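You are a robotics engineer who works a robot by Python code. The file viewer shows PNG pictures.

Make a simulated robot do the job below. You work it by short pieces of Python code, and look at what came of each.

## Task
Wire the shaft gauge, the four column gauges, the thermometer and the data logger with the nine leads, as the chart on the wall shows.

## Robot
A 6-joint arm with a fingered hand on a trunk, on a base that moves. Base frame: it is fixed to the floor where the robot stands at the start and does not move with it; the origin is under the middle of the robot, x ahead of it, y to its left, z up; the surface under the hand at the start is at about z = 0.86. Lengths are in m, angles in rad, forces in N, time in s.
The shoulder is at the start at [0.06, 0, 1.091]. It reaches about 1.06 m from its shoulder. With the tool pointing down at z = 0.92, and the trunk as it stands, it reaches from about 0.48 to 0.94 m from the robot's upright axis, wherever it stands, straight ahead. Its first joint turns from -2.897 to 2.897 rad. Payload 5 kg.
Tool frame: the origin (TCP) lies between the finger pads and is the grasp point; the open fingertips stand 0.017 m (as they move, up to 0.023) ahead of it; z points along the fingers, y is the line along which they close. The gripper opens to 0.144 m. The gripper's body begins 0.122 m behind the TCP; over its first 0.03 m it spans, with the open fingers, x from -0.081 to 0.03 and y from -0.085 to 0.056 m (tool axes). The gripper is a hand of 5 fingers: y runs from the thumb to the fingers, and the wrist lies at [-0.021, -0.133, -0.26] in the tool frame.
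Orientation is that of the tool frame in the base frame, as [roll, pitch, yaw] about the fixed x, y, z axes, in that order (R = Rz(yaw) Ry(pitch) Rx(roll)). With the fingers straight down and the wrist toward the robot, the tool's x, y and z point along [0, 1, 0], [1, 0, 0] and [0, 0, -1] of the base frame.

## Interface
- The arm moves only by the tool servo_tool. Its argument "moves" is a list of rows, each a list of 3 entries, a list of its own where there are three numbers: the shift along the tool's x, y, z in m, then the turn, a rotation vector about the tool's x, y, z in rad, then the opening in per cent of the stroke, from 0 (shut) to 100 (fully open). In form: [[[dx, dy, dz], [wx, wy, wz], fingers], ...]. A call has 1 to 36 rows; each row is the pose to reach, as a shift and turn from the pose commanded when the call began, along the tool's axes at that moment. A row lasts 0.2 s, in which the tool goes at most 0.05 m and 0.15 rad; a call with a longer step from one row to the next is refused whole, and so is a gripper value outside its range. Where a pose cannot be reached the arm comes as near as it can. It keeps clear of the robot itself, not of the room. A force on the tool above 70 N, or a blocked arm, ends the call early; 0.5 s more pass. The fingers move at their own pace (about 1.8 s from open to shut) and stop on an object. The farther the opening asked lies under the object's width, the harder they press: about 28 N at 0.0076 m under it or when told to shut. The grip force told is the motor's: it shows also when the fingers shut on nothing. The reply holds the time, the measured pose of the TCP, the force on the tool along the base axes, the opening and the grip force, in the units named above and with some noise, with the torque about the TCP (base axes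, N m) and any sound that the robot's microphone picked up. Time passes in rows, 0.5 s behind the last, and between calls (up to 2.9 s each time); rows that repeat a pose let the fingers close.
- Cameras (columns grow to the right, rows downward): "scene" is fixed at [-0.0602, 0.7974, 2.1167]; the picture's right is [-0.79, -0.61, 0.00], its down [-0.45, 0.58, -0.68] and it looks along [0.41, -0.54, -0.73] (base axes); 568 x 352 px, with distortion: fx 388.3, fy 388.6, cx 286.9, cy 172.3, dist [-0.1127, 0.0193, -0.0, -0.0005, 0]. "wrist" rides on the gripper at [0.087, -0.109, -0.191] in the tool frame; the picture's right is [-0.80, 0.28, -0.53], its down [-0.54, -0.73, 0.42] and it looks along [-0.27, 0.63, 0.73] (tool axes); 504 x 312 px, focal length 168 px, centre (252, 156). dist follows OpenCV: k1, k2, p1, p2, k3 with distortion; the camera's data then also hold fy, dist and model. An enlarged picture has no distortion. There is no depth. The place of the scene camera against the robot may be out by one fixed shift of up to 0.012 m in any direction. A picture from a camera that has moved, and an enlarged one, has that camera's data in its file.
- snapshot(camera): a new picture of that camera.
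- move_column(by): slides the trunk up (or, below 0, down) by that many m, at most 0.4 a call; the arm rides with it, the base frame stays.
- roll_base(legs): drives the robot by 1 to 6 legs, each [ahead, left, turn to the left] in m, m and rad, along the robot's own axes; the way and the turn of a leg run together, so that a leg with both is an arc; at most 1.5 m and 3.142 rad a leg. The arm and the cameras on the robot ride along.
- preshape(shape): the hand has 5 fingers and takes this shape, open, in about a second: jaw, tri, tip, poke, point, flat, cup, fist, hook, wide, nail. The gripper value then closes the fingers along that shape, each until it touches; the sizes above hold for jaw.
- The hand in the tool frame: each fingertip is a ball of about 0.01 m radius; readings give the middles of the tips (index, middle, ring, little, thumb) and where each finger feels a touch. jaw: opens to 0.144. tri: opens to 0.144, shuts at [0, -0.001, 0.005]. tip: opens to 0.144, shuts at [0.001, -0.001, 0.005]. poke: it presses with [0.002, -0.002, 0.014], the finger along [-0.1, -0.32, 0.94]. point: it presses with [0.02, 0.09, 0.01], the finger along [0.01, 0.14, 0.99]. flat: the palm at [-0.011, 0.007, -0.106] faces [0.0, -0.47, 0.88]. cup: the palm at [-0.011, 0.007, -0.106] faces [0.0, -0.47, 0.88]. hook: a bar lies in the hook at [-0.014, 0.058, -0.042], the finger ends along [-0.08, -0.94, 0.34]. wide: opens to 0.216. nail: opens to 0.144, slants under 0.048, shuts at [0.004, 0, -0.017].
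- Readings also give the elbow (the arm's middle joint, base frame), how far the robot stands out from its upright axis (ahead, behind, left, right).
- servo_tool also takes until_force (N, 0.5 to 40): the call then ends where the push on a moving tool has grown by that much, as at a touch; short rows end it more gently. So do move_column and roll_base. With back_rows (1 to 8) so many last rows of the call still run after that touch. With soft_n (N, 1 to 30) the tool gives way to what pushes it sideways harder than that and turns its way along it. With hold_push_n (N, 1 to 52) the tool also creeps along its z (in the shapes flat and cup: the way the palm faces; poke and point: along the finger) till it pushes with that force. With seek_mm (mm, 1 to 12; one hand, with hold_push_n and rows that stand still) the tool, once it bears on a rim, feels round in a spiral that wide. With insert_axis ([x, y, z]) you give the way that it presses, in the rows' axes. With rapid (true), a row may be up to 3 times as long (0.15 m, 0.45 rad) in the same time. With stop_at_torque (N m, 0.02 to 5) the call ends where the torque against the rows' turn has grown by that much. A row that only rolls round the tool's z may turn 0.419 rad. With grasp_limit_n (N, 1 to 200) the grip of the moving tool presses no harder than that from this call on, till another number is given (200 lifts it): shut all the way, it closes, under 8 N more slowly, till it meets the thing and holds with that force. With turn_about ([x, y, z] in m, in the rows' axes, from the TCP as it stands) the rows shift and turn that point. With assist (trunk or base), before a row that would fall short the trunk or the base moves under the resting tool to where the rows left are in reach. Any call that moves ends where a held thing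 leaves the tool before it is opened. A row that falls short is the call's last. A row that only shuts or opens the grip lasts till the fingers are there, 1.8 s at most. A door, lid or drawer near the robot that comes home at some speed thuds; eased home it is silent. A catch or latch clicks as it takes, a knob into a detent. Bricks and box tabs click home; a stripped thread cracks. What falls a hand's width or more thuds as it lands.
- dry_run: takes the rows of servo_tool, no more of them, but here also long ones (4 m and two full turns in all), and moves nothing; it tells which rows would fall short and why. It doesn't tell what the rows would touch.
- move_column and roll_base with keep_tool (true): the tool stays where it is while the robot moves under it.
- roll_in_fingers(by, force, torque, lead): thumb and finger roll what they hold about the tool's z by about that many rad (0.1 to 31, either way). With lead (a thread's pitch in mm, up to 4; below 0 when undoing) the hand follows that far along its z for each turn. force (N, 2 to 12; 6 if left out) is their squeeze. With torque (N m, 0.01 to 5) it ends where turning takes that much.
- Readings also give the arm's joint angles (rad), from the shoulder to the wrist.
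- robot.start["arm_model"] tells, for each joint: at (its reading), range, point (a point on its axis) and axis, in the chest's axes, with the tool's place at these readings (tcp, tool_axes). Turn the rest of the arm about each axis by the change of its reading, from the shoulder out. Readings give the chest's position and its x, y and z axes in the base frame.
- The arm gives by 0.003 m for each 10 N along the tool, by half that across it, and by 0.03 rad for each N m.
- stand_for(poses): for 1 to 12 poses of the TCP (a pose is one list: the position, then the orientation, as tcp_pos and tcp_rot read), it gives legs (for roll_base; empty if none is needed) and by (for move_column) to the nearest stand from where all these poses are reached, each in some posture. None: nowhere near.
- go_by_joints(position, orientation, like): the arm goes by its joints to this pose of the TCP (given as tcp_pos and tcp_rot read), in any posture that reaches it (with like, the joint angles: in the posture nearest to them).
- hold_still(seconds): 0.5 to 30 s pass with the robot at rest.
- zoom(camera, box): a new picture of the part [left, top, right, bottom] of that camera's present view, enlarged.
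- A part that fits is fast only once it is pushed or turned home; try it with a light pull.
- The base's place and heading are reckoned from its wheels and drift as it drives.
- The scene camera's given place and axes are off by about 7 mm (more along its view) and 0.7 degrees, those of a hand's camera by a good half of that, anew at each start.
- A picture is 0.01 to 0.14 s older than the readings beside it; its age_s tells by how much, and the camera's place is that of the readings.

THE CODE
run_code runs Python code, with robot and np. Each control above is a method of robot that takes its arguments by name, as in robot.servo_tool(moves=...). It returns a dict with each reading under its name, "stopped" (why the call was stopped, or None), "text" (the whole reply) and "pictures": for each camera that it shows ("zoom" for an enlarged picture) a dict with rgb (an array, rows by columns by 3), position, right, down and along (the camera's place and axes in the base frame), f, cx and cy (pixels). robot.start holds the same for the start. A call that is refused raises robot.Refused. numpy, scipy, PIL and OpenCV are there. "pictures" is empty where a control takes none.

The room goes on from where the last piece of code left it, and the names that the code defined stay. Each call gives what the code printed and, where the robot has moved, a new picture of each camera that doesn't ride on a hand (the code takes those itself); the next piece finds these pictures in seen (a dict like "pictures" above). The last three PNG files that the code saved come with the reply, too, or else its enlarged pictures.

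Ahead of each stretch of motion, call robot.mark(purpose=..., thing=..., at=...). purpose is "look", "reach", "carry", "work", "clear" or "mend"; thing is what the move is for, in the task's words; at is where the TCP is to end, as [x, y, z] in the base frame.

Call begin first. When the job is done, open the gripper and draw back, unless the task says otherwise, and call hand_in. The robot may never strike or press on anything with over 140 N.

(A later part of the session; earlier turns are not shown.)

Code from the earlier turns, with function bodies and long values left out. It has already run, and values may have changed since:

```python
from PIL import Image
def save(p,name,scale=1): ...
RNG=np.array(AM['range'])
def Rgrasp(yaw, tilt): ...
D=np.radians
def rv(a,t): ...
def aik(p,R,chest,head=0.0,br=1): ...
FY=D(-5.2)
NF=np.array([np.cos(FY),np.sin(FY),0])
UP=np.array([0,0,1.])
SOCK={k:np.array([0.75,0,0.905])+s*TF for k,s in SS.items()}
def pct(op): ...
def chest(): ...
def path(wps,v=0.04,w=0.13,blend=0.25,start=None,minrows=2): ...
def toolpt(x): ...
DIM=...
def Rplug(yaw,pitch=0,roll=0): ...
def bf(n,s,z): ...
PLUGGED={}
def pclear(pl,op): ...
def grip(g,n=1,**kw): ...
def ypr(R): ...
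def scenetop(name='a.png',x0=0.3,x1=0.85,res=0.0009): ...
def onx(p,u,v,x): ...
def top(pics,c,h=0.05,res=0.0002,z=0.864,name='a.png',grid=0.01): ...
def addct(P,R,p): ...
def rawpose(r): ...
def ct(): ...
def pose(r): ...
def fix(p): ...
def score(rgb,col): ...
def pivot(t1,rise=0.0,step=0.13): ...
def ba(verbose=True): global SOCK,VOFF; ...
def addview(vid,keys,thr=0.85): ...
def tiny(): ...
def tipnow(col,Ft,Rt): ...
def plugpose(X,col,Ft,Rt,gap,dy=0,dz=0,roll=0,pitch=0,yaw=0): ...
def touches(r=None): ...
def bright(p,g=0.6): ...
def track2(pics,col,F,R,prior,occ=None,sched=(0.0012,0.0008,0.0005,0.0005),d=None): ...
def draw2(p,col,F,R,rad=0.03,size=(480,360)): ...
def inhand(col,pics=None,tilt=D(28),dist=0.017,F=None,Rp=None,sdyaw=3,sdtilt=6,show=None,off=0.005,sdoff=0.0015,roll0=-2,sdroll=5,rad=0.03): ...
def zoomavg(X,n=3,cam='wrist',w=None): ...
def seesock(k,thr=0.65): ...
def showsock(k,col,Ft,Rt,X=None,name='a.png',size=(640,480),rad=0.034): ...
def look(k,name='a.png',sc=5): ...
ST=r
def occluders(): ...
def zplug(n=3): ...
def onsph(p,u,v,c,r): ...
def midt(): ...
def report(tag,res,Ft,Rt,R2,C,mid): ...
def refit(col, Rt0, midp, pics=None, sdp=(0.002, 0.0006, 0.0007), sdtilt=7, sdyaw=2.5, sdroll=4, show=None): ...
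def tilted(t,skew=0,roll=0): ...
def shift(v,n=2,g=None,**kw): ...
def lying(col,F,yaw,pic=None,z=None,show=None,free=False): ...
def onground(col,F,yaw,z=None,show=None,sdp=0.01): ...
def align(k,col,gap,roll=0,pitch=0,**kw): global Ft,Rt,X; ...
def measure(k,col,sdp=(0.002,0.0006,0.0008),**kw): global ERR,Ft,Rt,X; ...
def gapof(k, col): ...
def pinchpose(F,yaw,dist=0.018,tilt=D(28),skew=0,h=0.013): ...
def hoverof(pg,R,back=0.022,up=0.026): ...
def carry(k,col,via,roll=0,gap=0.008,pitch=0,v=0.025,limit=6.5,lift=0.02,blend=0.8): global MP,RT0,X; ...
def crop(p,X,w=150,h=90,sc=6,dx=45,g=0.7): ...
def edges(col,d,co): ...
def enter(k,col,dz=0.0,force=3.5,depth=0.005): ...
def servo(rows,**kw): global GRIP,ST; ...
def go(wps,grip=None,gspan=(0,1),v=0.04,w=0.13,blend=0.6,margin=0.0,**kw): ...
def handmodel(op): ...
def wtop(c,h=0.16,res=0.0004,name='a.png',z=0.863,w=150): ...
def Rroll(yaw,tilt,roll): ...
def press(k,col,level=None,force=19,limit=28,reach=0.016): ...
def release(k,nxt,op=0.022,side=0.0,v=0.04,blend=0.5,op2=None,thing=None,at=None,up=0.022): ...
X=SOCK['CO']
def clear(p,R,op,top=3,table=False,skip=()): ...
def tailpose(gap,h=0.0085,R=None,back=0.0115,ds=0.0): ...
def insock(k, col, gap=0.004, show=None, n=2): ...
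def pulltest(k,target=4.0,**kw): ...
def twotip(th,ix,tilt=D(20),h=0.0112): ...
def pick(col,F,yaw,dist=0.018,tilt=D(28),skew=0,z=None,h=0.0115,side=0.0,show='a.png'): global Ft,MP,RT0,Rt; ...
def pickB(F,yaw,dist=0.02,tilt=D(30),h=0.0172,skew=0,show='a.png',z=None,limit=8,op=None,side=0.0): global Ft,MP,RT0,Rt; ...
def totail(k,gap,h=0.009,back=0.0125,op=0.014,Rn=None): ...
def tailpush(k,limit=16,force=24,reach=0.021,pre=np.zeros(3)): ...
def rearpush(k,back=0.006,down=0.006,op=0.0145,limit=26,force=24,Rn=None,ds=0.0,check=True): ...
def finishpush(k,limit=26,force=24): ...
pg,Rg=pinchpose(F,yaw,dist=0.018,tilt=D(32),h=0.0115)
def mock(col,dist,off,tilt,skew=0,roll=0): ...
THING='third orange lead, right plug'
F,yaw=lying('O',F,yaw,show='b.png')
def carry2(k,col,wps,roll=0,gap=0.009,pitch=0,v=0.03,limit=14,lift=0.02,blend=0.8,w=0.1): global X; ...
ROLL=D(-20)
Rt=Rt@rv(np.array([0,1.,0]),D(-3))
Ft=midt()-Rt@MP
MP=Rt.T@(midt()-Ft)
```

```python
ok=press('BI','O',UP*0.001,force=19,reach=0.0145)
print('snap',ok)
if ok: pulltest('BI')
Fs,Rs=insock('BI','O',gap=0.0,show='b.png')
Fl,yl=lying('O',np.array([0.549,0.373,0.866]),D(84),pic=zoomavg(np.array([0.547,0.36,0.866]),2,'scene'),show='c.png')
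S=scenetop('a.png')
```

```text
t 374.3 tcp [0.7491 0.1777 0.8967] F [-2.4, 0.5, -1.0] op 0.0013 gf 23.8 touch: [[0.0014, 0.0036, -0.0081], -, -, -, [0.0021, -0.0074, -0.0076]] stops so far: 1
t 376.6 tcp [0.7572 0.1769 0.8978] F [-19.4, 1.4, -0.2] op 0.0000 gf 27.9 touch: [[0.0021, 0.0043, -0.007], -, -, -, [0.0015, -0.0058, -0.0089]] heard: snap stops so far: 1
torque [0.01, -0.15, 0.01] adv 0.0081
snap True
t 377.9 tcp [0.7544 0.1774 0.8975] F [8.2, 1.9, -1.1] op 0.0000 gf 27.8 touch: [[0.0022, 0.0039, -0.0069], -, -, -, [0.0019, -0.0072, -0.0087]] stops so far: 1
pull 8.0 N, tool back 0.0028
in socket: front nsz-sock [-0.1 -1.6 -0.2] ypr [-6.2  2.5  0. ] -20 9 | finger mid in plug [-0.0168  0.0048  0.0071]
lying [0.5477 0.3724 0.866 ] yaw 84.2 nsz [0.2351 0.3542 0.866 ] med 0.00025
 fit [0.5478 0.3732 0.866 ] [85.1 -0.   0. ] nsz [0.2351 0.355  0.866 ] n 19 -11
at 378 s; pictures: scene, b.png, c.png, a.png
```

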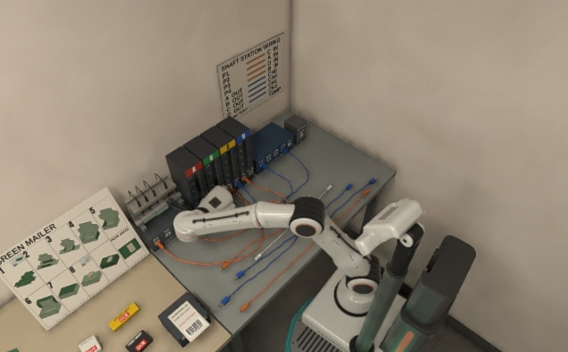

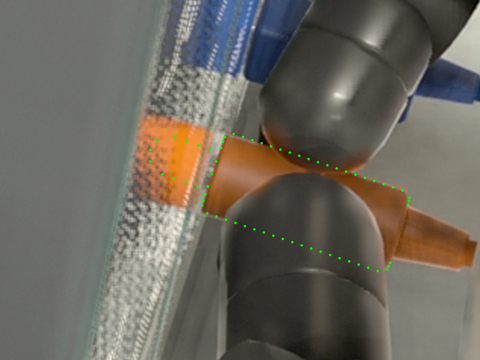

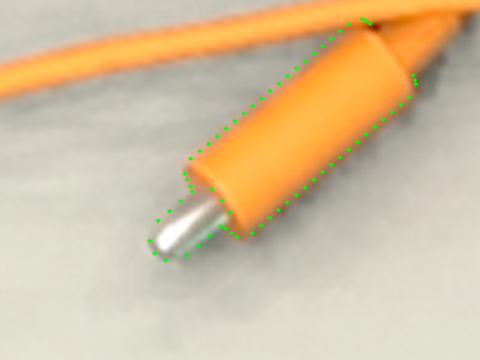

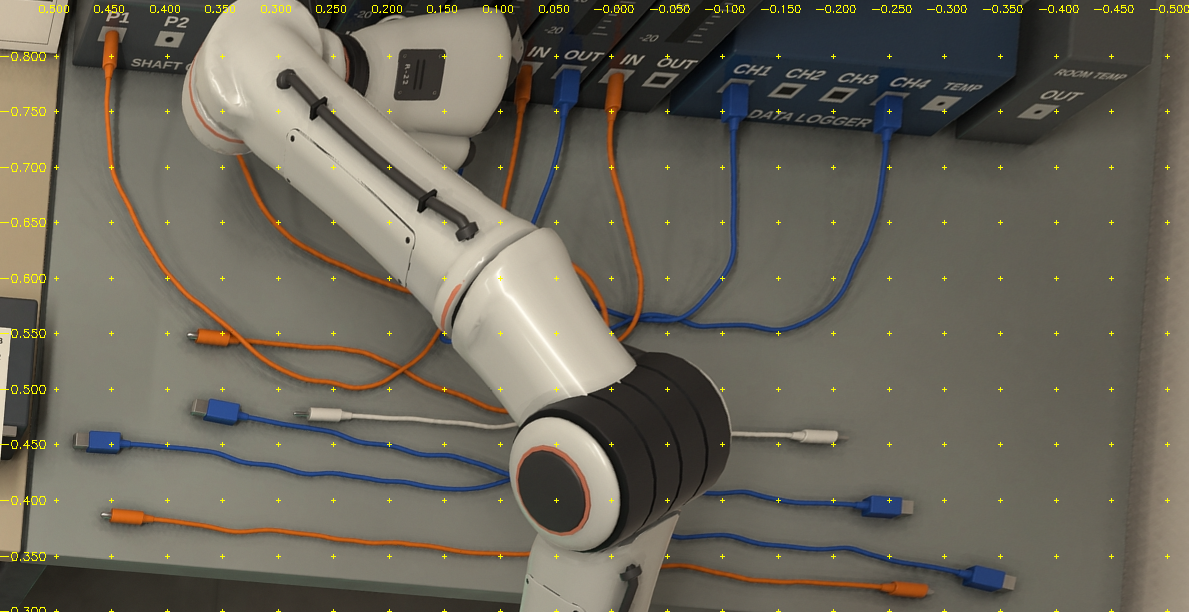

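```python
PLUGGED['BI']='O'
F,yaw=Fl,yl
pg,Rg=pinchpose(F,yaw,dist=0.017,tilt=D(31),h=0.0115); print(aik(pg,Rg,chest()))
r=release('BI',[(bf(0.085,0.21,0.955),Rroll(FY+D(10),D(28),D(-10)))],op=0.015,side=0.001)
THING='third orange lead, left plug'
robot.mark(purpose='reach',thing=THING,at=list(pg))
r=go([(bf(0.18,0.31,0.94),Rgrasp(D(55),D(30))),(hoverof(pg,Rg,back=0.012,up=0.028),Rg)],grip=pct(0.018),margin=0.005)
F,yaw=lying('O',F,yaw,show='b.png')
wtop([0.555,0.36],h=0.06,res=0.0002,name='a.png',w=100)
p=zoomavg(F,2); save(bright(p),'c.png',2)
```

```text
[-0.4229 -0.2995  0.      2.4263  0.2601  0.2439  0.3461]
t 380.3 tcp [0.6813 0.2164 0.9562] F [0.1, 0.1, 0.0] op 0.0156 gf 0.0 stops so far: 1
t 383.9 tcp [0.5422 0.3496 0.8816] F [-0.4, 0.8, 0.1] op 0.0187 gf 0.0 stops so far: 1
lying [0.5455 0.3759 0.866 ] yaw 95.8 nsz [0.2376 0.3574 0.866 ] med 0.00180
 fit [0.5461 0.3758 0.866 ] [88.8 -0.  -0. ] nsz [0.237  0.3574 0.866 ] n 11 -20
at 384 s; pictures: scene, b.png, a.png, c.png
```

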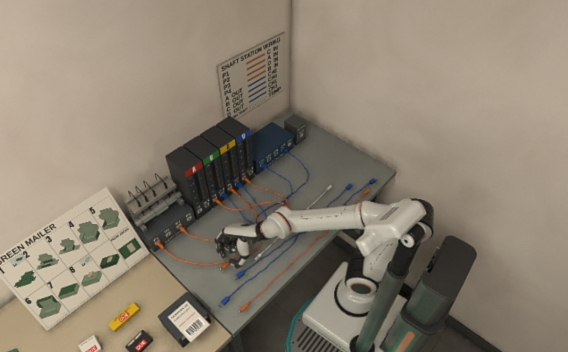

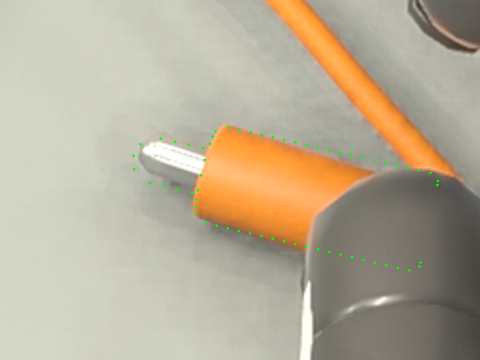

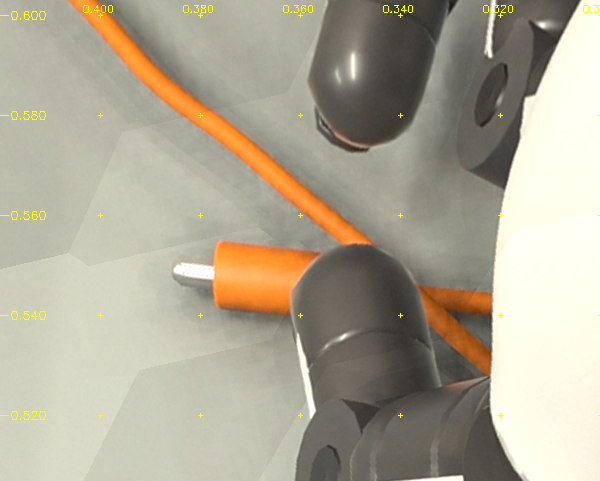

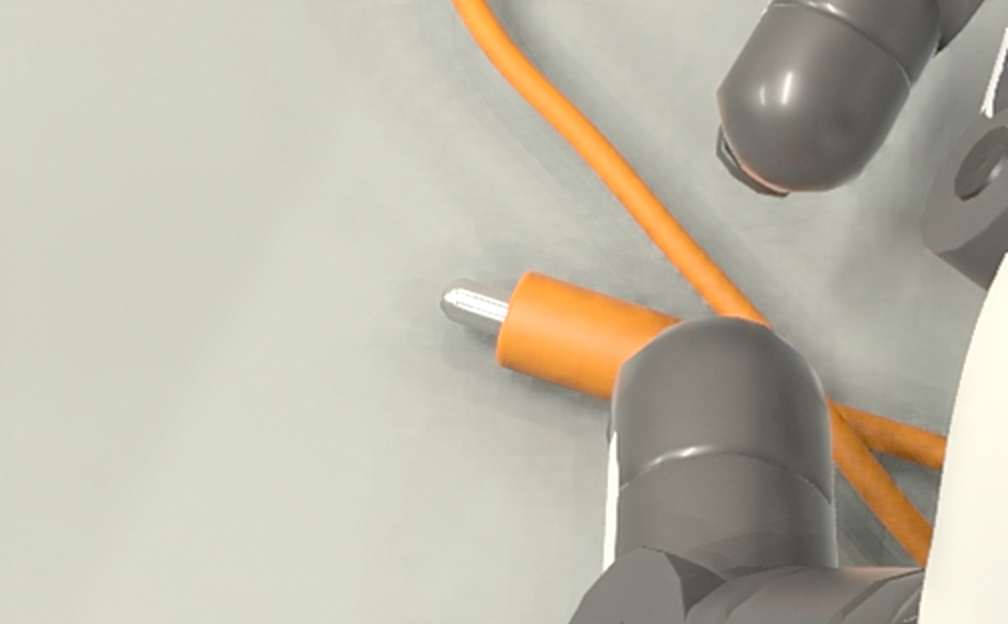

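```python
yaw=D(85); F=np.array([0.5463,0.3757,0.866])
pr=lambda F,R:np.r_[((F-R[:,0]*0.014)[2]-0.866)/0.0002,R[2,0]/0.005,R[2,1]/0.005,(np.arctan2(R[1,0],R[0,0])-D(85))/D(1.5)]
p=zoomavg(F-Rplug(yaw)[:,0]*0.012,2)
F,R_,sc,n,C=track2([p],'O',F,Rplug(yaw),pr,occluders(),sched=(0.001,0.0006,0.0005)); yaw=D(ypr(R_)[0]); print(F,ypr(R_),sc,n)
Image.fromarray(draw2(p,'O',F,R_)).save('b.png')
p1,Rg=pinchpose(F,yaw,dist=0.008,tilt=D(31),h=0.0155); p2,_=pinchpose(F,yaw,dist=0.017,tilt=D(31),h=0.015)
sd=-Rg[:,1]*0.001
r=go([(p1+sd+UP*0.016,Rg),(p1+sd,Rg),(p2+sd,Rg)],v=0.007,blend=0.3,grip=pct(0.015),gspan=(0,0.3))
p=zoomavg(toolpt(midt()),2); save(bright(p),'c.png',2)
```

```text
[0.5465 0.3755 0.866 ] [83.3  0.  -0. ] -30.20503942520698 15
t 386.0 tcp [0.546  0.365  0.8591] F [-0.2, -0.6, 0.4] op 0.0161 gf 0.0 stops so far: 1
at 386 s; pictures: scene, b.png, c.png
```

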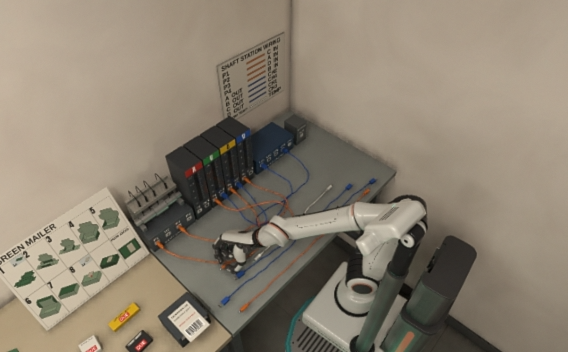

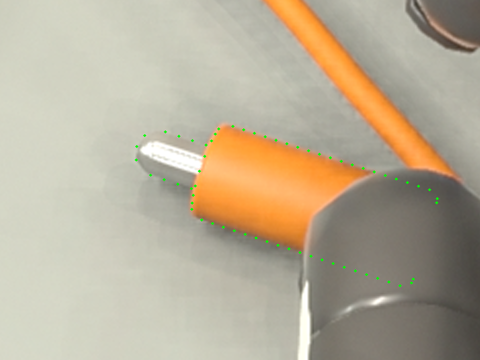

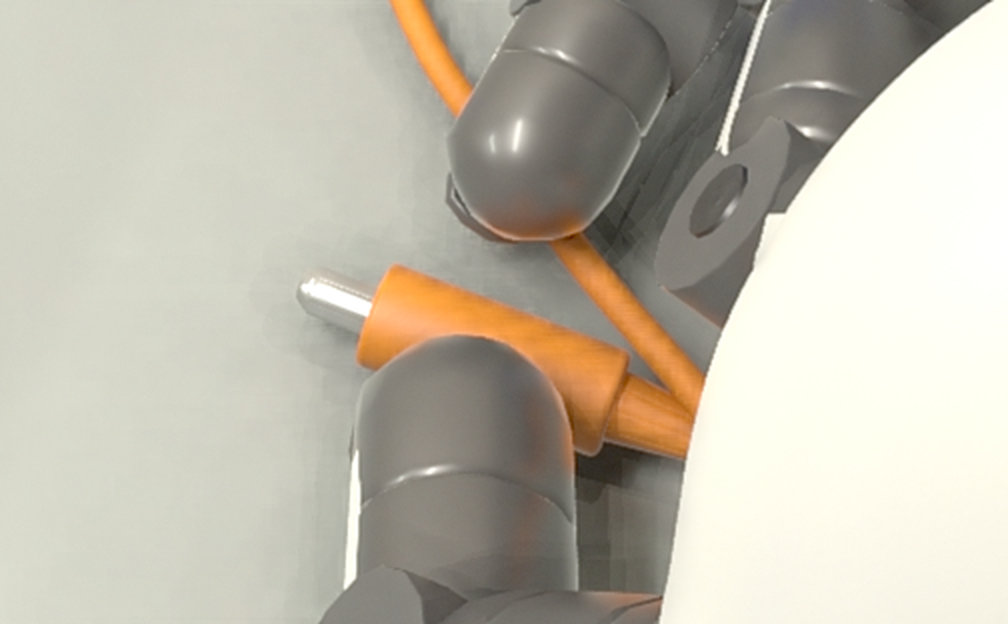

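```python
P,R=pose(ST); a=Rplug(yaw)[:,0]
r=go([(P-UP*0.0065-a*0.0015,R)],v=0.003,until_force=3); print(' z',pose(ST)[0][2])
r=grip(0,3,grasp_limit_n=5,hold_push_n=3); print(' z',pose(ST)[0][2],r['fingertips'][0],r['fingertips'][4])
Fg=toolpt(midt())+a*0.016-R[:,1]*-0.002; Fg[2]=0.866
Ft,Rt,MP=onground('O',Fg,yaw,show='a.png'); RT0=Rt
p=zoomavg(toolpt(midt()),2); save(bright(p),'c.png',2)
```

```text
t 388.1 tcp [0.5459 0.3651 0.8579] F [0.7, 1.2, 2.1] op 0.0152 gf 0.0 stops so far: 1 stopped in row 5: the force on the tool changed by as much as was asked; the commanded pose now lies on the row's line, as far along as the tool got
 z 0.8579191934208406
t 389.9 tcp [0.5467 0.3648 0.8575] F [0.7, 1.6, 2.7] op 0.0054 gf 4.7 mean force: [1.4, 0.68, 2.8] touch: [[0.004, 0.0045, -0.0084], -, -, -, [-0.0001, -0.0074, -0.0103]] stops so far: 1
 z 0.8574578915588364 [0.0046, 0.0117, -0.016] [0.0034, -0.0149, -0.0178]
ground n11 [-18, -12] pinch [-0.0165  0.0018  0.008 ] tilt 31.0 skew 5.3 roll 0.4 ypr [78.  0. -0.]
at 390 s; pictures: scene, a.png, c.png
```

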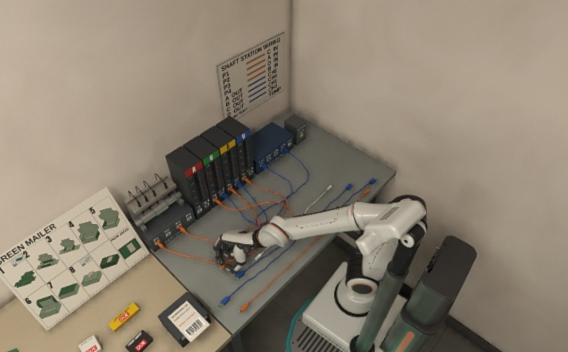

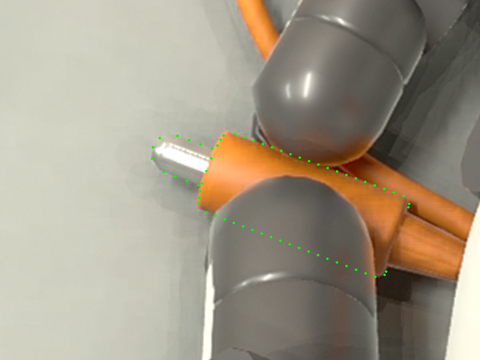

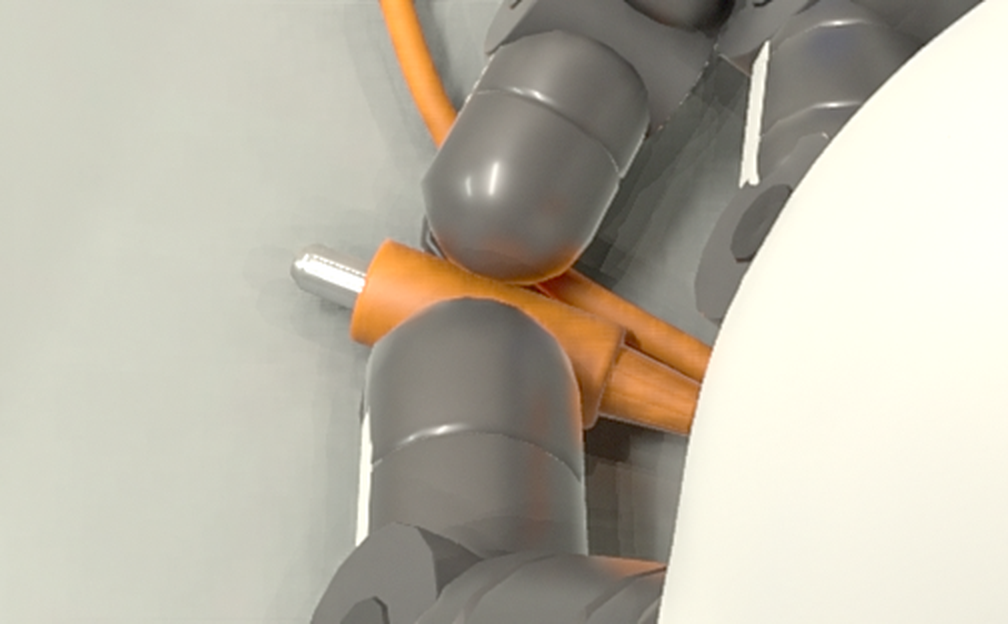

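```python
ROLL=D(7)
MP=MP+[0,0.0005,0.0008]; Rt=Rt@rv(np.array([0,1.,0]),D(-2))@rv(np.array([0,0,1.]),D(3)); Ft=midt()-Rt@MP; RT0=Rt
carry2('P4','O',[((0.222,0.36,0.895),(62,31,0)),((0.16,0.345,0.915),(25,30,2)),((0.09,0.318,0.91),None)],roll=ROLL,gap=0.011,v=0.022,lift=0.015)
measure('P4','O',sdp=(0.002,0.0006,0.0012),sdyaw=5)
showsock('P4','O',Ft,Rt,X)
p=robot.snapshot(camera='wrist')['pictures']['wrist']; save(bright(p,0.8),'b.png',2)
```

```text
at home [(0.0046, 'cols', 4), (0.0047, 'shaft', 3), (0.0081, 'P3', 18)]
path ((0.0113, 'P3', 18), 19) 20
t 395.0 tcp [0.7457 0.3156 0.8953] F [0.6, 0.8, -0.9] op 0.0017 gf 6.9 touch: [[0.001, 0.0039, -0.0082], -, -, -, [-0.0004, -0.0058, -0.0086]] stops so far: 1
refit n11 [-22, -22, -22, -22] pinch [-0.0156  0.0021  0.0096] tilt 26.1 skew 1.3 roll 0.1 ypr [-3.8  2.9  6.9]
socket P4 seen 0.92 off (n,s) [ 0.1 -1.5]
tip-sock [11.6  2.2 -3. ]
at 395 s; pictures: scene, a.png, b.png
```

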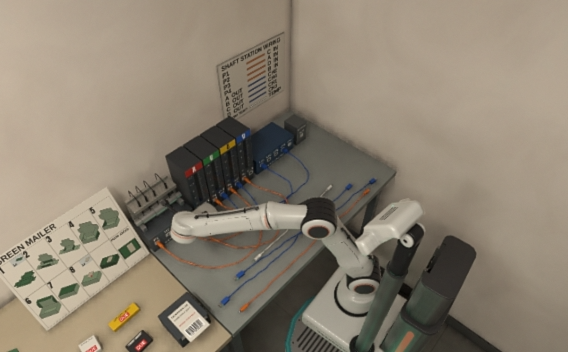

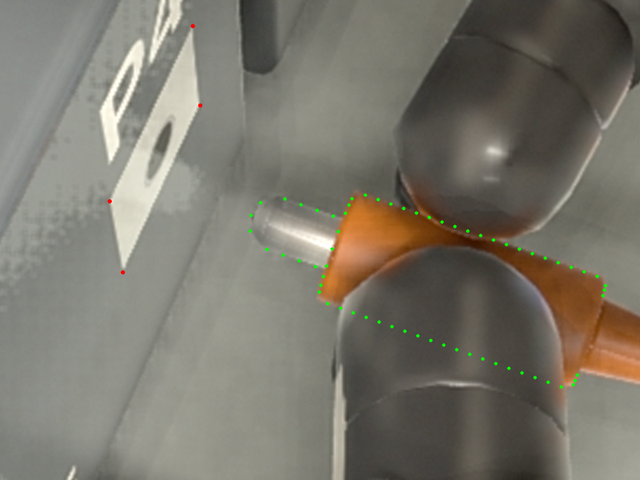

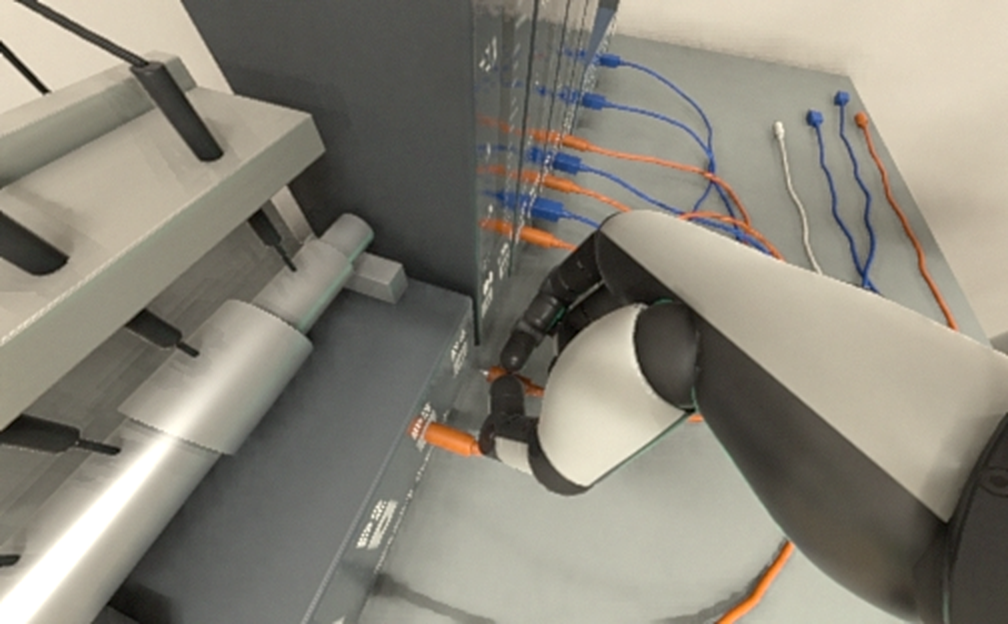

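```python
RT0=Rt; MP=Rt.T@(midt()-Ft)
align('P4','O',0.004,roll=ROLL)
print(clear(pose(ST)[0]+NF*0.014,pose(ST)[1],0.003,4))
if np.abs(ERR[1:]).max()<0.0018:
    enter('P4','O',dz=-0.0008,force=4.5); measure('P4','O')
showsock('P4','O',Ft,Rt,X)
```

```text
t 396.3 tcp [0.7522 0.3139 0.8994] F [-0.5, 0.2, -0.5] op 0.0017 gf 6.1 touch: [[0.0017, 0.004, -0.0081], -, -, -, [-0.0003, -0.0059, -0.0096]] stops so far: 1
refit n11 [-22, -22, -21, -19] pinch [-0.0156  0.0022  0.0097] tilt 26.0 skew 1.1 roll 0.1 ypr [-4.8  0.2  7.1]
socket P4 seen 0.82 off (n,s) [ 0.5 -1.1]
tip-sock [4.3 0.2 0. ]
[(0.0061, 'cols', 4), (0.0062, 'shaft', 2), (0.0106, 'P3', 18), (0.0412, 'shafttop', 3)]
t 398.6 tcp [0.7612 0.3124 0.8982] F [-4.2, -1.0, 0.1] op 0.0021 gf 14.1 touch: [[0.0031, 0.0052, -0.0074], -, -, -, [-0.0001, -0.0059, -0.0083]] stops so far: 1
depth by hand 0.0048
refit n10 [-20, -20, -20, -20] pinch [-0.0162  0.0025  0.0093] tilt 29.9 skew 0.3 roll 0.2 ypr [-3.5 -3.8  7.1]
socket not seen 0.5416129231452942
tip-sock [-4.2 -0.6 -2.7]
at 399 s; pictures: scene, a.png
```

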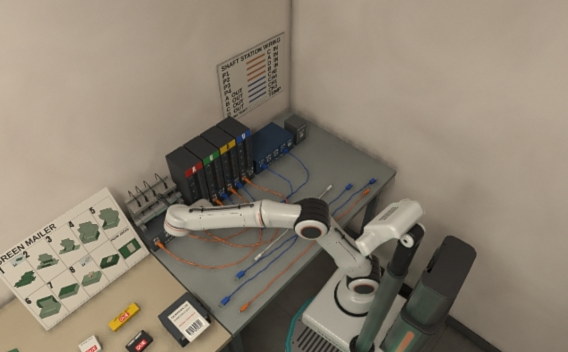

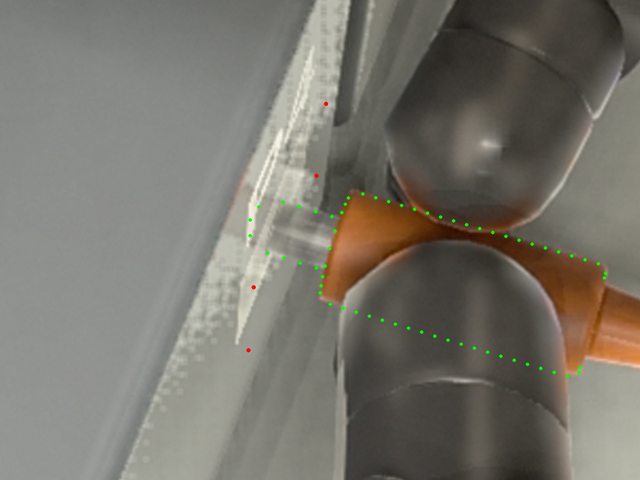

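```python
ok=press('P4','O',-UP*0.0013,force=18,reach=0.0135)
print('snap',ok)
if ok: pulltest('P4')
Fs,Rs=insock('P4','O',gap=0.0,show='b.png')
S=scenetop('a.png')
p=zoomavg(np.array([0.476,0.26,0.866]),3,'scene'); save(p,'c.png',2)
```

```text
t 399.4 tcp [0.7616 0.3126 0.8985] F [-5.6, -0.8, -0.3] op 0.0011 gf 28.4 touch: [[-0.0002, 0.005, -0.0071], -, -, -, [0.0, -0.0061, -0.0069]] stops so far: 1
t 401.4 tcp [0.7704 0.3114 0.8969] F [-20.2, 1.9, -1.7] op 0.0016 gf 27.9 touch: [[0.0031, 0.0057, -0.0061], -, -, -, [-0.0001, -0.0064, -0.0088]] heard: snap stops so far: 1
torque [-0.01, -0.17, -0.11] adv 0.0088
snap True
t 402.6 tcp [0.768  0.3117 0.8968] F [8.1, 1.4, -2.8] op 0.0000 gf 27.7 touch: [[0.0025, 0.0047, -0.0077], -, -, -, [0.0027, -0.0057, -0.0085]] stops so far: 1
pull 8.0 N, tool back 0.0024
in socket: front nsz-sock [ 0.  -1.5 -0.1] ypr [-3.4 -1.2  0. ] -17 8 | finger mid in plug [-0.0148  0.0012  0.007 ]
at 403 s; pictures: scene, b.png, a.png, c.png
```

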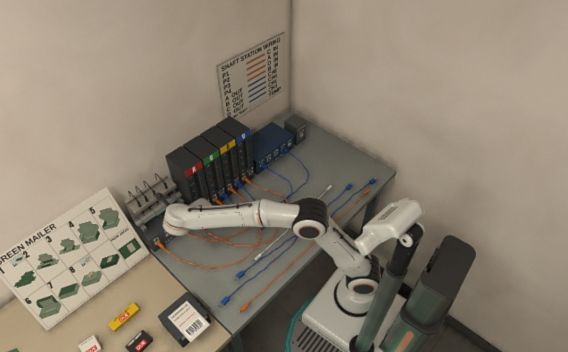

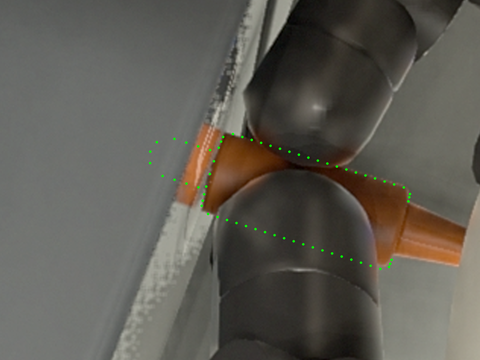

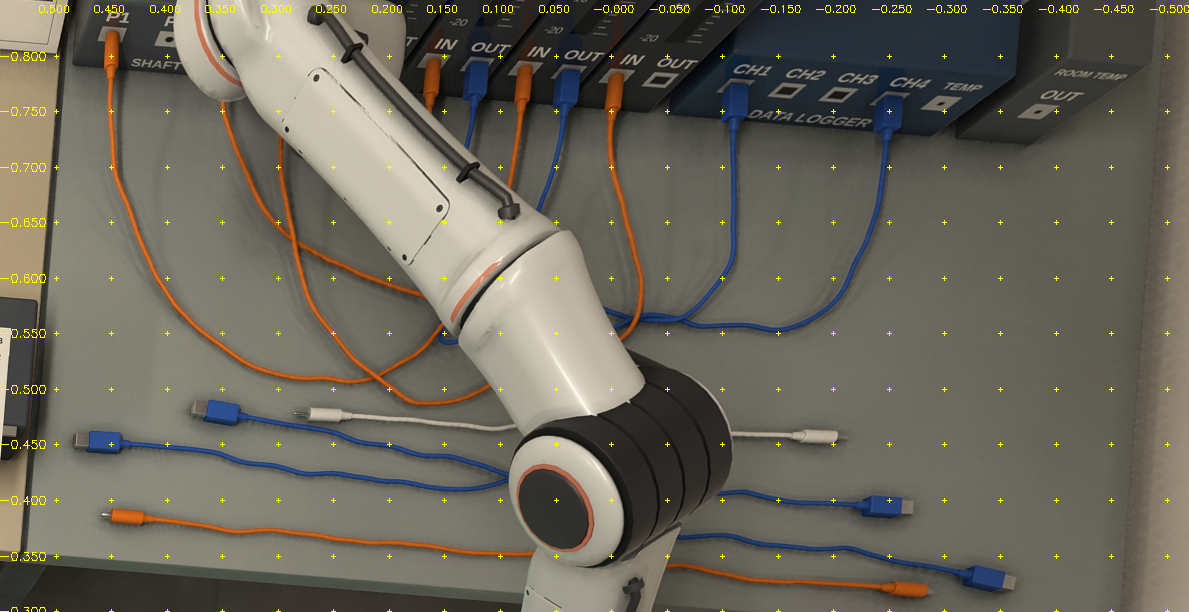

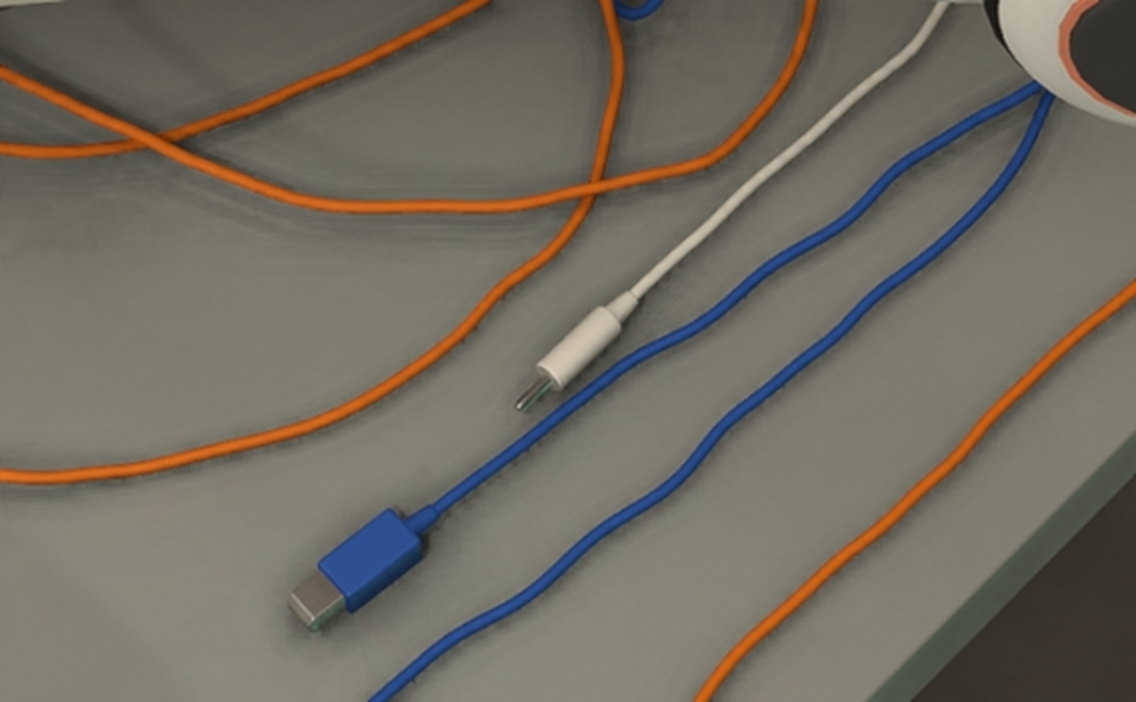

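```python
PLUGGED['P4']='O'
T={'WL':((0.4775,0.27),85),'WL2':((0.465,0.0),85),'B3L':((0.481,0.364),80),'B4L':((0.453,0.468),87),'O4L':((0.387,0.447),84),'WR':((0.456,-0.2),-95),'B4R':((0.393,-0.257),-95),'B3R':((0.327,-0.35),-100),'O4R':((0.318,-0.284),-95)}
ch0=chest()
def reachtab(dx,dy,dz):
    ch=ch0+[dx,dy,dz]; out=[]
    for k,(c,y) in T.items():
        p_,R_=pinchpose(np.r_[c,0.866],D(y),tilt=D(31)); q=aik(p_,R_,ch)
        out.append(k+(':--' if q is None else ':%.2f/%.2f%s'%(q[3],q[5],'' if ((q>=RNG[:,0])&(q<=RNG[:,1])).all() else '!')))
    for k in ('P2','AI','AO','DO','CH2','TE','TH'):
        f_,r_=mock('O',0.017,0.0075,D(28)); p_,R_=plugpose(k,'O',f_,r_,-0.0105,roll=D(8)); q=aik(p_,R_,ch)
        out.append(k+(':--' if q is None else ':%.2f/%.2f'%(q[3],q[5])))
    print((dx,dy,dz),' '.join(out))
for dx in (0,-0.05,-0.1):
    for dz in (0,-0.1,0.1): reachtab(dx,0,dz)
tiny()
```

```text
(0, 0, 0) WL:2.66/0.55! WL2:2.39/1.31 B3L:2.60/0.35! B4L:2.48/0.38 O4L:2.61/0.62! WR:1.86/2.05 B4R:1.98/1.91 B3R:1.93/1.79 O4R:2.13/1.78 P2:1.01/1.88 AI:1.48/1.55 AO:1.56/1.49 DO:1.82/1.09 CH2:1.81/0.93 TE:1.68/0.79 TH:1.54/0.77
(0, 0, -0.1) WL:2.45/0.83 WL2:2.22/1.52 B3L:2.40/0.67 B4L:2.30/0.66 O4L:2.41/0.88 WR:1.71/2.37 B4R:1.83/2.19 B3R:1.78/2.04 O4R:1.98/2.05 P2:0.69/2.20 AI:1.27/1.79 AO:1.36/1.72 DO:1.63/1.32 CH2:1.62/1.16 TE:1.49/1.04 TH:1.33/1.03
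(0, 0, 0.1) WL:2.80/0.35! WL2:2.49/1.11 B3L:2.73/0.16! B4L:2.59/0.28! O4L:2.74/0.47! WR:1.94/1.78 B4R:2.06/1.65 B3R:2.01/1.56 O4R:2.22/1.52 P2:1.17/1.65 AI:1.61/1.35 AO:1.69/1.29 DO:1.95/0.89 CH2:1.93/0.72 TE:1.81/0.58 TH:1.66/0.54
(-0.05, 0, 0) WL:2.55/0.49 WL2:2.30/1.20 B3L:2.50/0.26 B4L:2.39/0.28 O4L:2.54/0.46 WR:1.69/2.13 B4R:1.83/1.98 B3R:1.80/1.87 O4R:2.01/1.84 P2:0.71/1.98 AI:1.29/1.58 AO:1.37/1.51 DO:1.65/1.12 CH2:1.64/0.98 TE:1.51/0.86 TH:1.36/0.84
(-0.05, 0, -0.1) WL:2.36/0.76 WL2:2.14/1.40 B3L:2.31/0.59 B4L:2.22/0.58 O4L:2.35/0.73 WR:1.54/2.46 B4R:1.68/2.27 B3R:1.65/2.13 O4R:1.86/2.12 P2:-- AI:1.05/1.83 AO:1.15/1.75 DO:1.45/1.35 CH2:1.44/1.21 TE:1.31/1.11 TH:1.14/1.11
(-0.05, 0, 0.1) WL:2.66/0.37! WL2:2.40/1.03 B3L:2.61/0.14! B4L:2.49/0.20! O4L:2.66/0.34! WR:1.77/1.87 B4R:1.91/1.73 B3R:1.88/1.65 O4R:2.09/1.60 P2:0.92/1.72 AI:1.42/1.38 AO:1.51/1.31 DO:1.78/0.93 CH2:1.77/0.78 TE:1.64/0.65 TH:1.50/0.62
(-0.1, 0, 0) WL:2.42/0.47 WL2:2.20/1.12 B3L:2.38/0.22 B4L:2.29/0.23 O4L:2.46/0.34 WR:1.50/2.23 B4R:1.66/2.06 B3R:1.65/1.96 O4R:1.86/1.92 P2:-- AI:1.05/1.64 AO:1.15/1.56 DO:1.46/1.17 CH2:1.45/1.04 TE:1.32/0.94 TH:1.16/0.94
(-0.1, 0, -0.1) WL:2.25/0.71 WL2:2.04/1.31 B3L:2.21/0.54 B4L:2.12/0.53 O4L:2.28/0.63 WR:1.34/2.59 B4R:1.51/2.36 B3R:1.50/2.23 O4R:1.72/2.19 P2:-- AI:0.74/1.93 AO:0.88/1.83 DO:1.25/1.40 CH2:1.24/1.28 TE:1.09/1.20 TH:0.89/1.22
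(-0.1, 0, 0.1) WL:2.53/0.38 WL2:2.29/0.97 B3L:2.48/0.13! B4L:2.38/0.14 O4L:2.57/0.25! WR:1.58/1.97 B4R:1.74/1.82 B3R:1.73/1.74 O4R:1.95/1.67 P2:0.51/1.88 AI:1.20/1.44 AO:1.30/1.36 DO:1.59/0.98 CH2:1.58/0.84 TE:1.45/0.73 TH:1.30/0.72
at 403 s; pictures: t.png
```

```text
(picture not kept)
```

```python
F=np.array([0.4555,-0.203,0.8655]); yaw=D(-95)
pg,Rg=pinchpose(F,yaw,dist=0.017,tilt=D(31),h=0.0115)
r=release('P4',[(bf(0.09,0.28,0.96),Rgrasp(FY-D(3),D(28)))],op=0.016)
THING='white lead, right plug'
robot.mark(purpose='reach',thing=THING,at=list(pg))
r=go([(bf(0.20,0.03,0.955),Rgrasp(D(-45),D(30))),(bf(0.262,-0.15,0.915),Rgrasp(D(-85),D(31))),(hoverof(pg,Rg,back=0.028),Rg)],grip=pct(0.02),margin=0.01,v=0.045)
p=zoomavg(F-Rplug(yaw)[:,0]*0.012,3); save(bright(p,0.9),'a.png',2)
top([p],[F[0],F[1]+0.01],h=0.035,res=0.0001,z=0.8653,name='b.png',grid=0.01)
```

```text
t 404.7 tcp [0.6841 0.2882 0.9607] F [-0.3, 0.4, -0.3] op 0.0167 gf 0.1 stops so far: 1
t 408.8 tcp [ 0.4603 -0.1664  0.8811] F [0.8, -0.3, -0.1] op 0.0191 gf 0.0 stops so far: 1
at 409 s; pictures: scene, a.png, b.png
```

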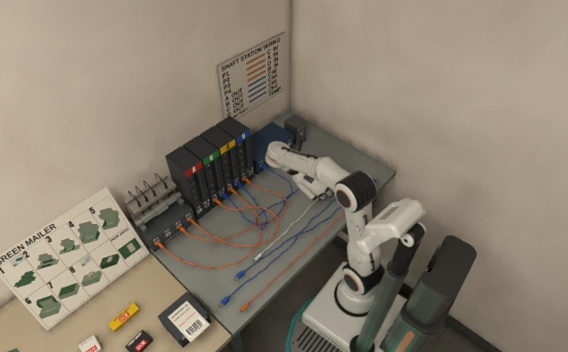

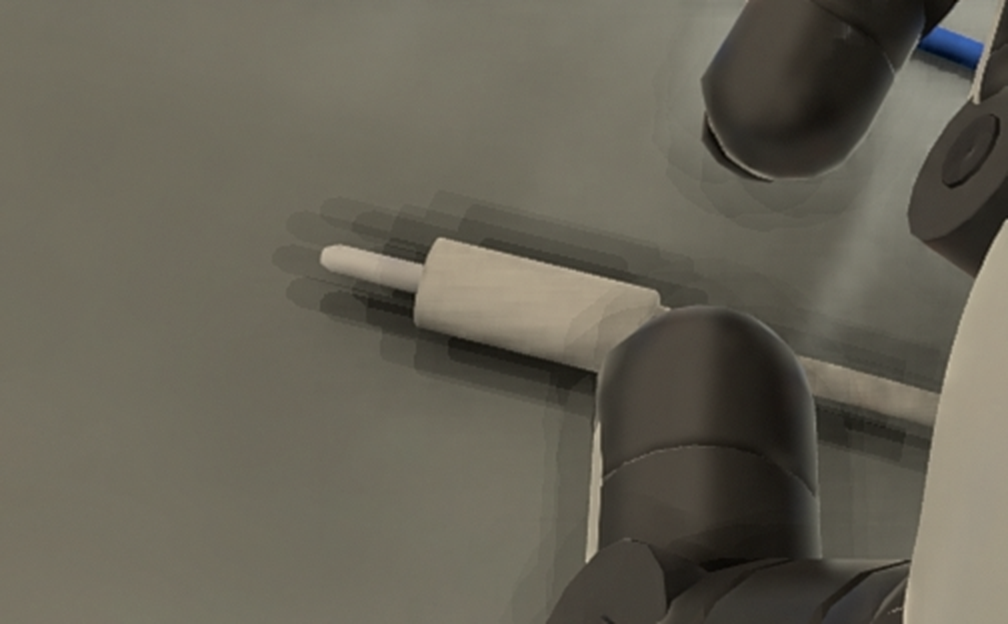

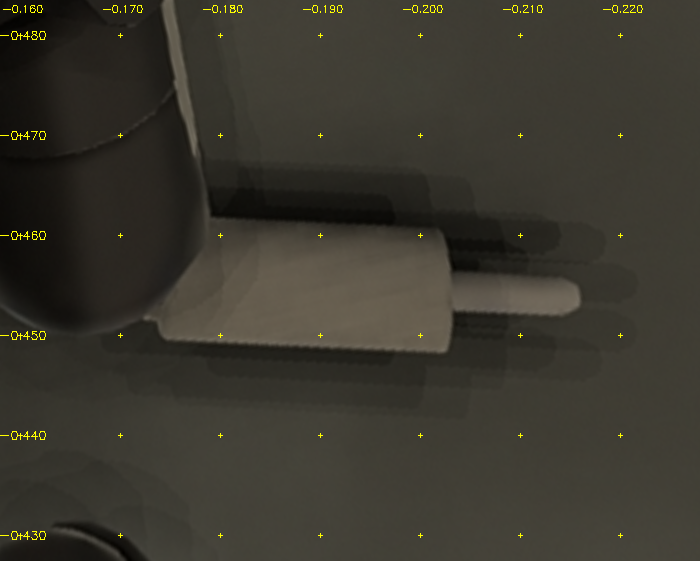

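```python
DIM['W'].update(Lp=0.0138,rp=0.0018)
F,yaw=lying('W',np.array([0.4543,-0.2022,0.8655]),D(-93),pic=p,show='b.png')
```

```text
 fit [ 0.4546 -0.202   0.8655] [-92.8   0.    0. ] nsz [ 0.2803 -0.226   0.8655] n 20 -46
at 409 s; pictures: b.png
```

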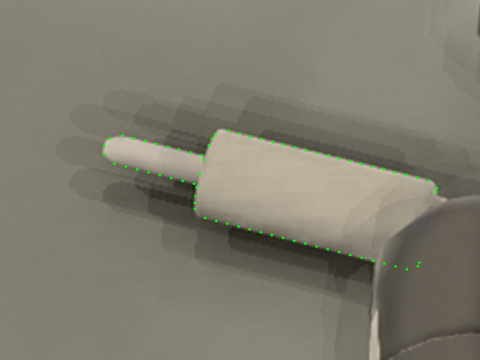

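```python
pick('W',F,yaw,dist=0.0175,tilt=D(30),show='c.png')
assert 0.003<MP[2]<0.009 and -0.021<MP[0]<-0.013
ROLL=0.0
MP=MP+[0,0.0006,0.0025]; Rt=Rt@rv(np.array([0,1.,0]),D(-3)); Ft=midt()-Rt@MP; RT0=Rt
carry2('TH','W',[((0.255,-0.265,0.893),(-68,30,0)),((0.175,-0.335,0.908),(-30,29,0)),((0.095,-0.349,0.905),None)],roll=ROLL,gap=0.011,v=0.024,lift=0.015)
measure('TH','W',sdp=(0.002,0.0006,0.0012),sdyaw=5)
showsock('TH','W',Ft,Rt,X)
S=scenetop('b.png')
```

```text
clear [(0.0884, 'cols', 63), (0.1209, 'CH1', 62)]
t 410.3 tcp [ 0.4538 -0.1894  0.8616] F [-0.2, -0.2, -0.2] op 0.0191 gf 0.0 stops so far: 1
t 411.9 tcp [ 0.4539 -0.1889  0.8552] F [0.0, 0.1, 0.6] op 0.0215 gf 0.1 touch: [-, -, -, -, [-0.0041, -0.0254, -0.0081]] stops so far: 1 stopped in row 6: the force on the tool changed by as much as was asked; the commanded pose now lies on the row's line, as far along as the tool got
 z 0.8551616292185946 0.8554507732164214
t 413.8 tcp [ 0.4536 -0.1889  0.8552] F [1.2, 1.0, 2.6] op 0.0034 gf 5.0 mean force: [0.83, 0.46, 2.52] touch: [[0.0027, 0.0033, -0.0128], -, -, -, [0.0004, -0.0096, -0.0124]] stops so far: 1
 z 0.8552049466957443 [0.0054, 0.0092, -0.0159] [0.0024, -0.0152, -0.0181]
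ground n13 [-22, -6] pinch [-0.0171  0.0029  0.0064] tilt 29.8 skew -1.7 roll 0.2 ypr [-91.   0.  -0.]
at home [(0.0061, 'thermo', 15), (0.0127, 'logger', 19), (0.0613, 'CH4', 21)]
path ((0.0319, 'thermo', 15), 19) 20
t 418.2 tcp [ 0.6862 -0.3433  0.8976] F [0.7, 0.0, 0.0] op 0.0011 gf 6.2 touch: [[0.003, 0.0024, -0.0109], -, -, -, [0.0022, -0.0059, -0.0086]] stops so far: 1
refit n12 [-20, -19, -17, -14] pinch [-0.015   0.0033  0.0095] tilt 19.8 skew -3.2 roll 0.6 ypr [-3.3  7.2 -0.2]
socket TH seen 0.86 off (n,s) [-2.5 -2. ]
tip-sock [13.8  1.8  3.1]
at 418 s; pictures: scene, c.png, a.png, b.png
```

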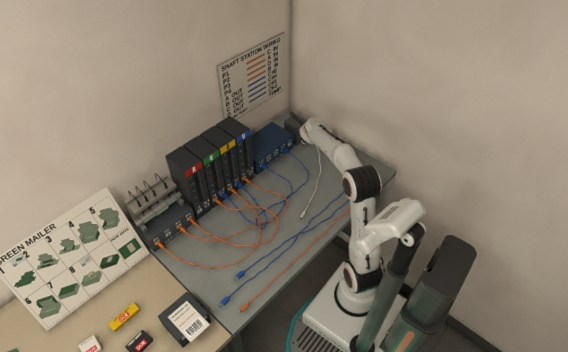

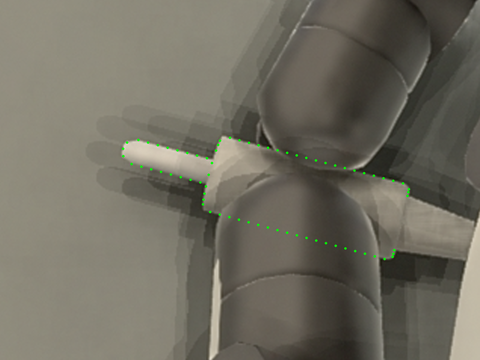

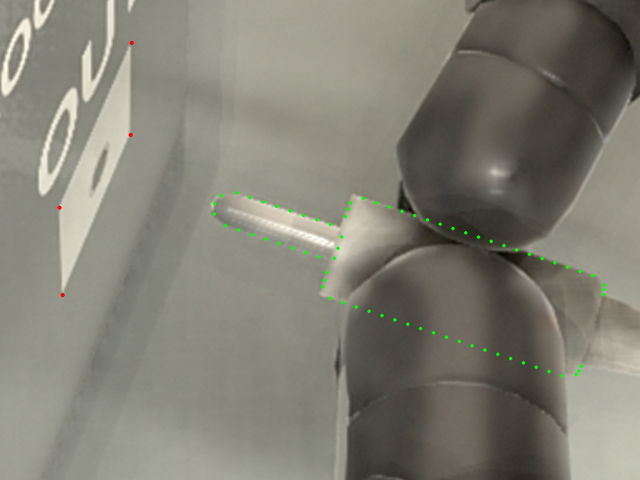

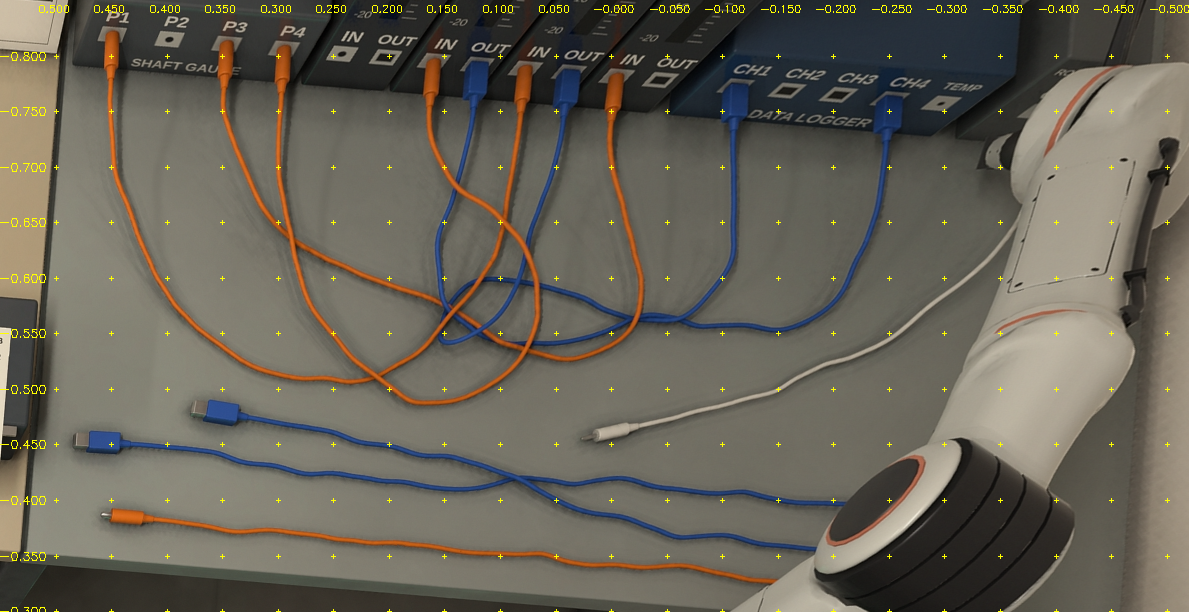

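```python
RT0=Rt; MP=Rt.T@(midt()-Ft)
align('TH','W',0.004,roll=0)
print(clear(pose(ST)[0]+NF*0.018,pose(ST)[1],0.002,4))
showsock('TH','W',Ft,Rt,X)
p=zoomavg(X-NF*0.008,4); save(bright(p,0.8),'b.png',2)
```

```text
t 419.7 tcp [ 0.6952 -0.345   0.8984] F [0.6, 0.9, 1.1] op 0.0017 gf 6.2 touch: [[0.0027, 0.0028, -0.0089], -, -, -, [0.0024, -0.006, -0.01]] stops so far: 1
refit n12 [-19, -18, -18, -11] pinch [-0.0159  0.0033  0.0098] tilt 21.5 skew -1.7 roll 0.5 ypr [-6.  -1.7 -0.1]
socket not seen 0
tip-sock [ 3.1 -0.5 -0.7]
[(0.0025, 'thermo', 15), (0.0088, 'logger', 19), (0.0636, 'CH4', 21), (0.0738, 'wall', 9)]
at 420 s; pictures: scene, a.png, b.png
```

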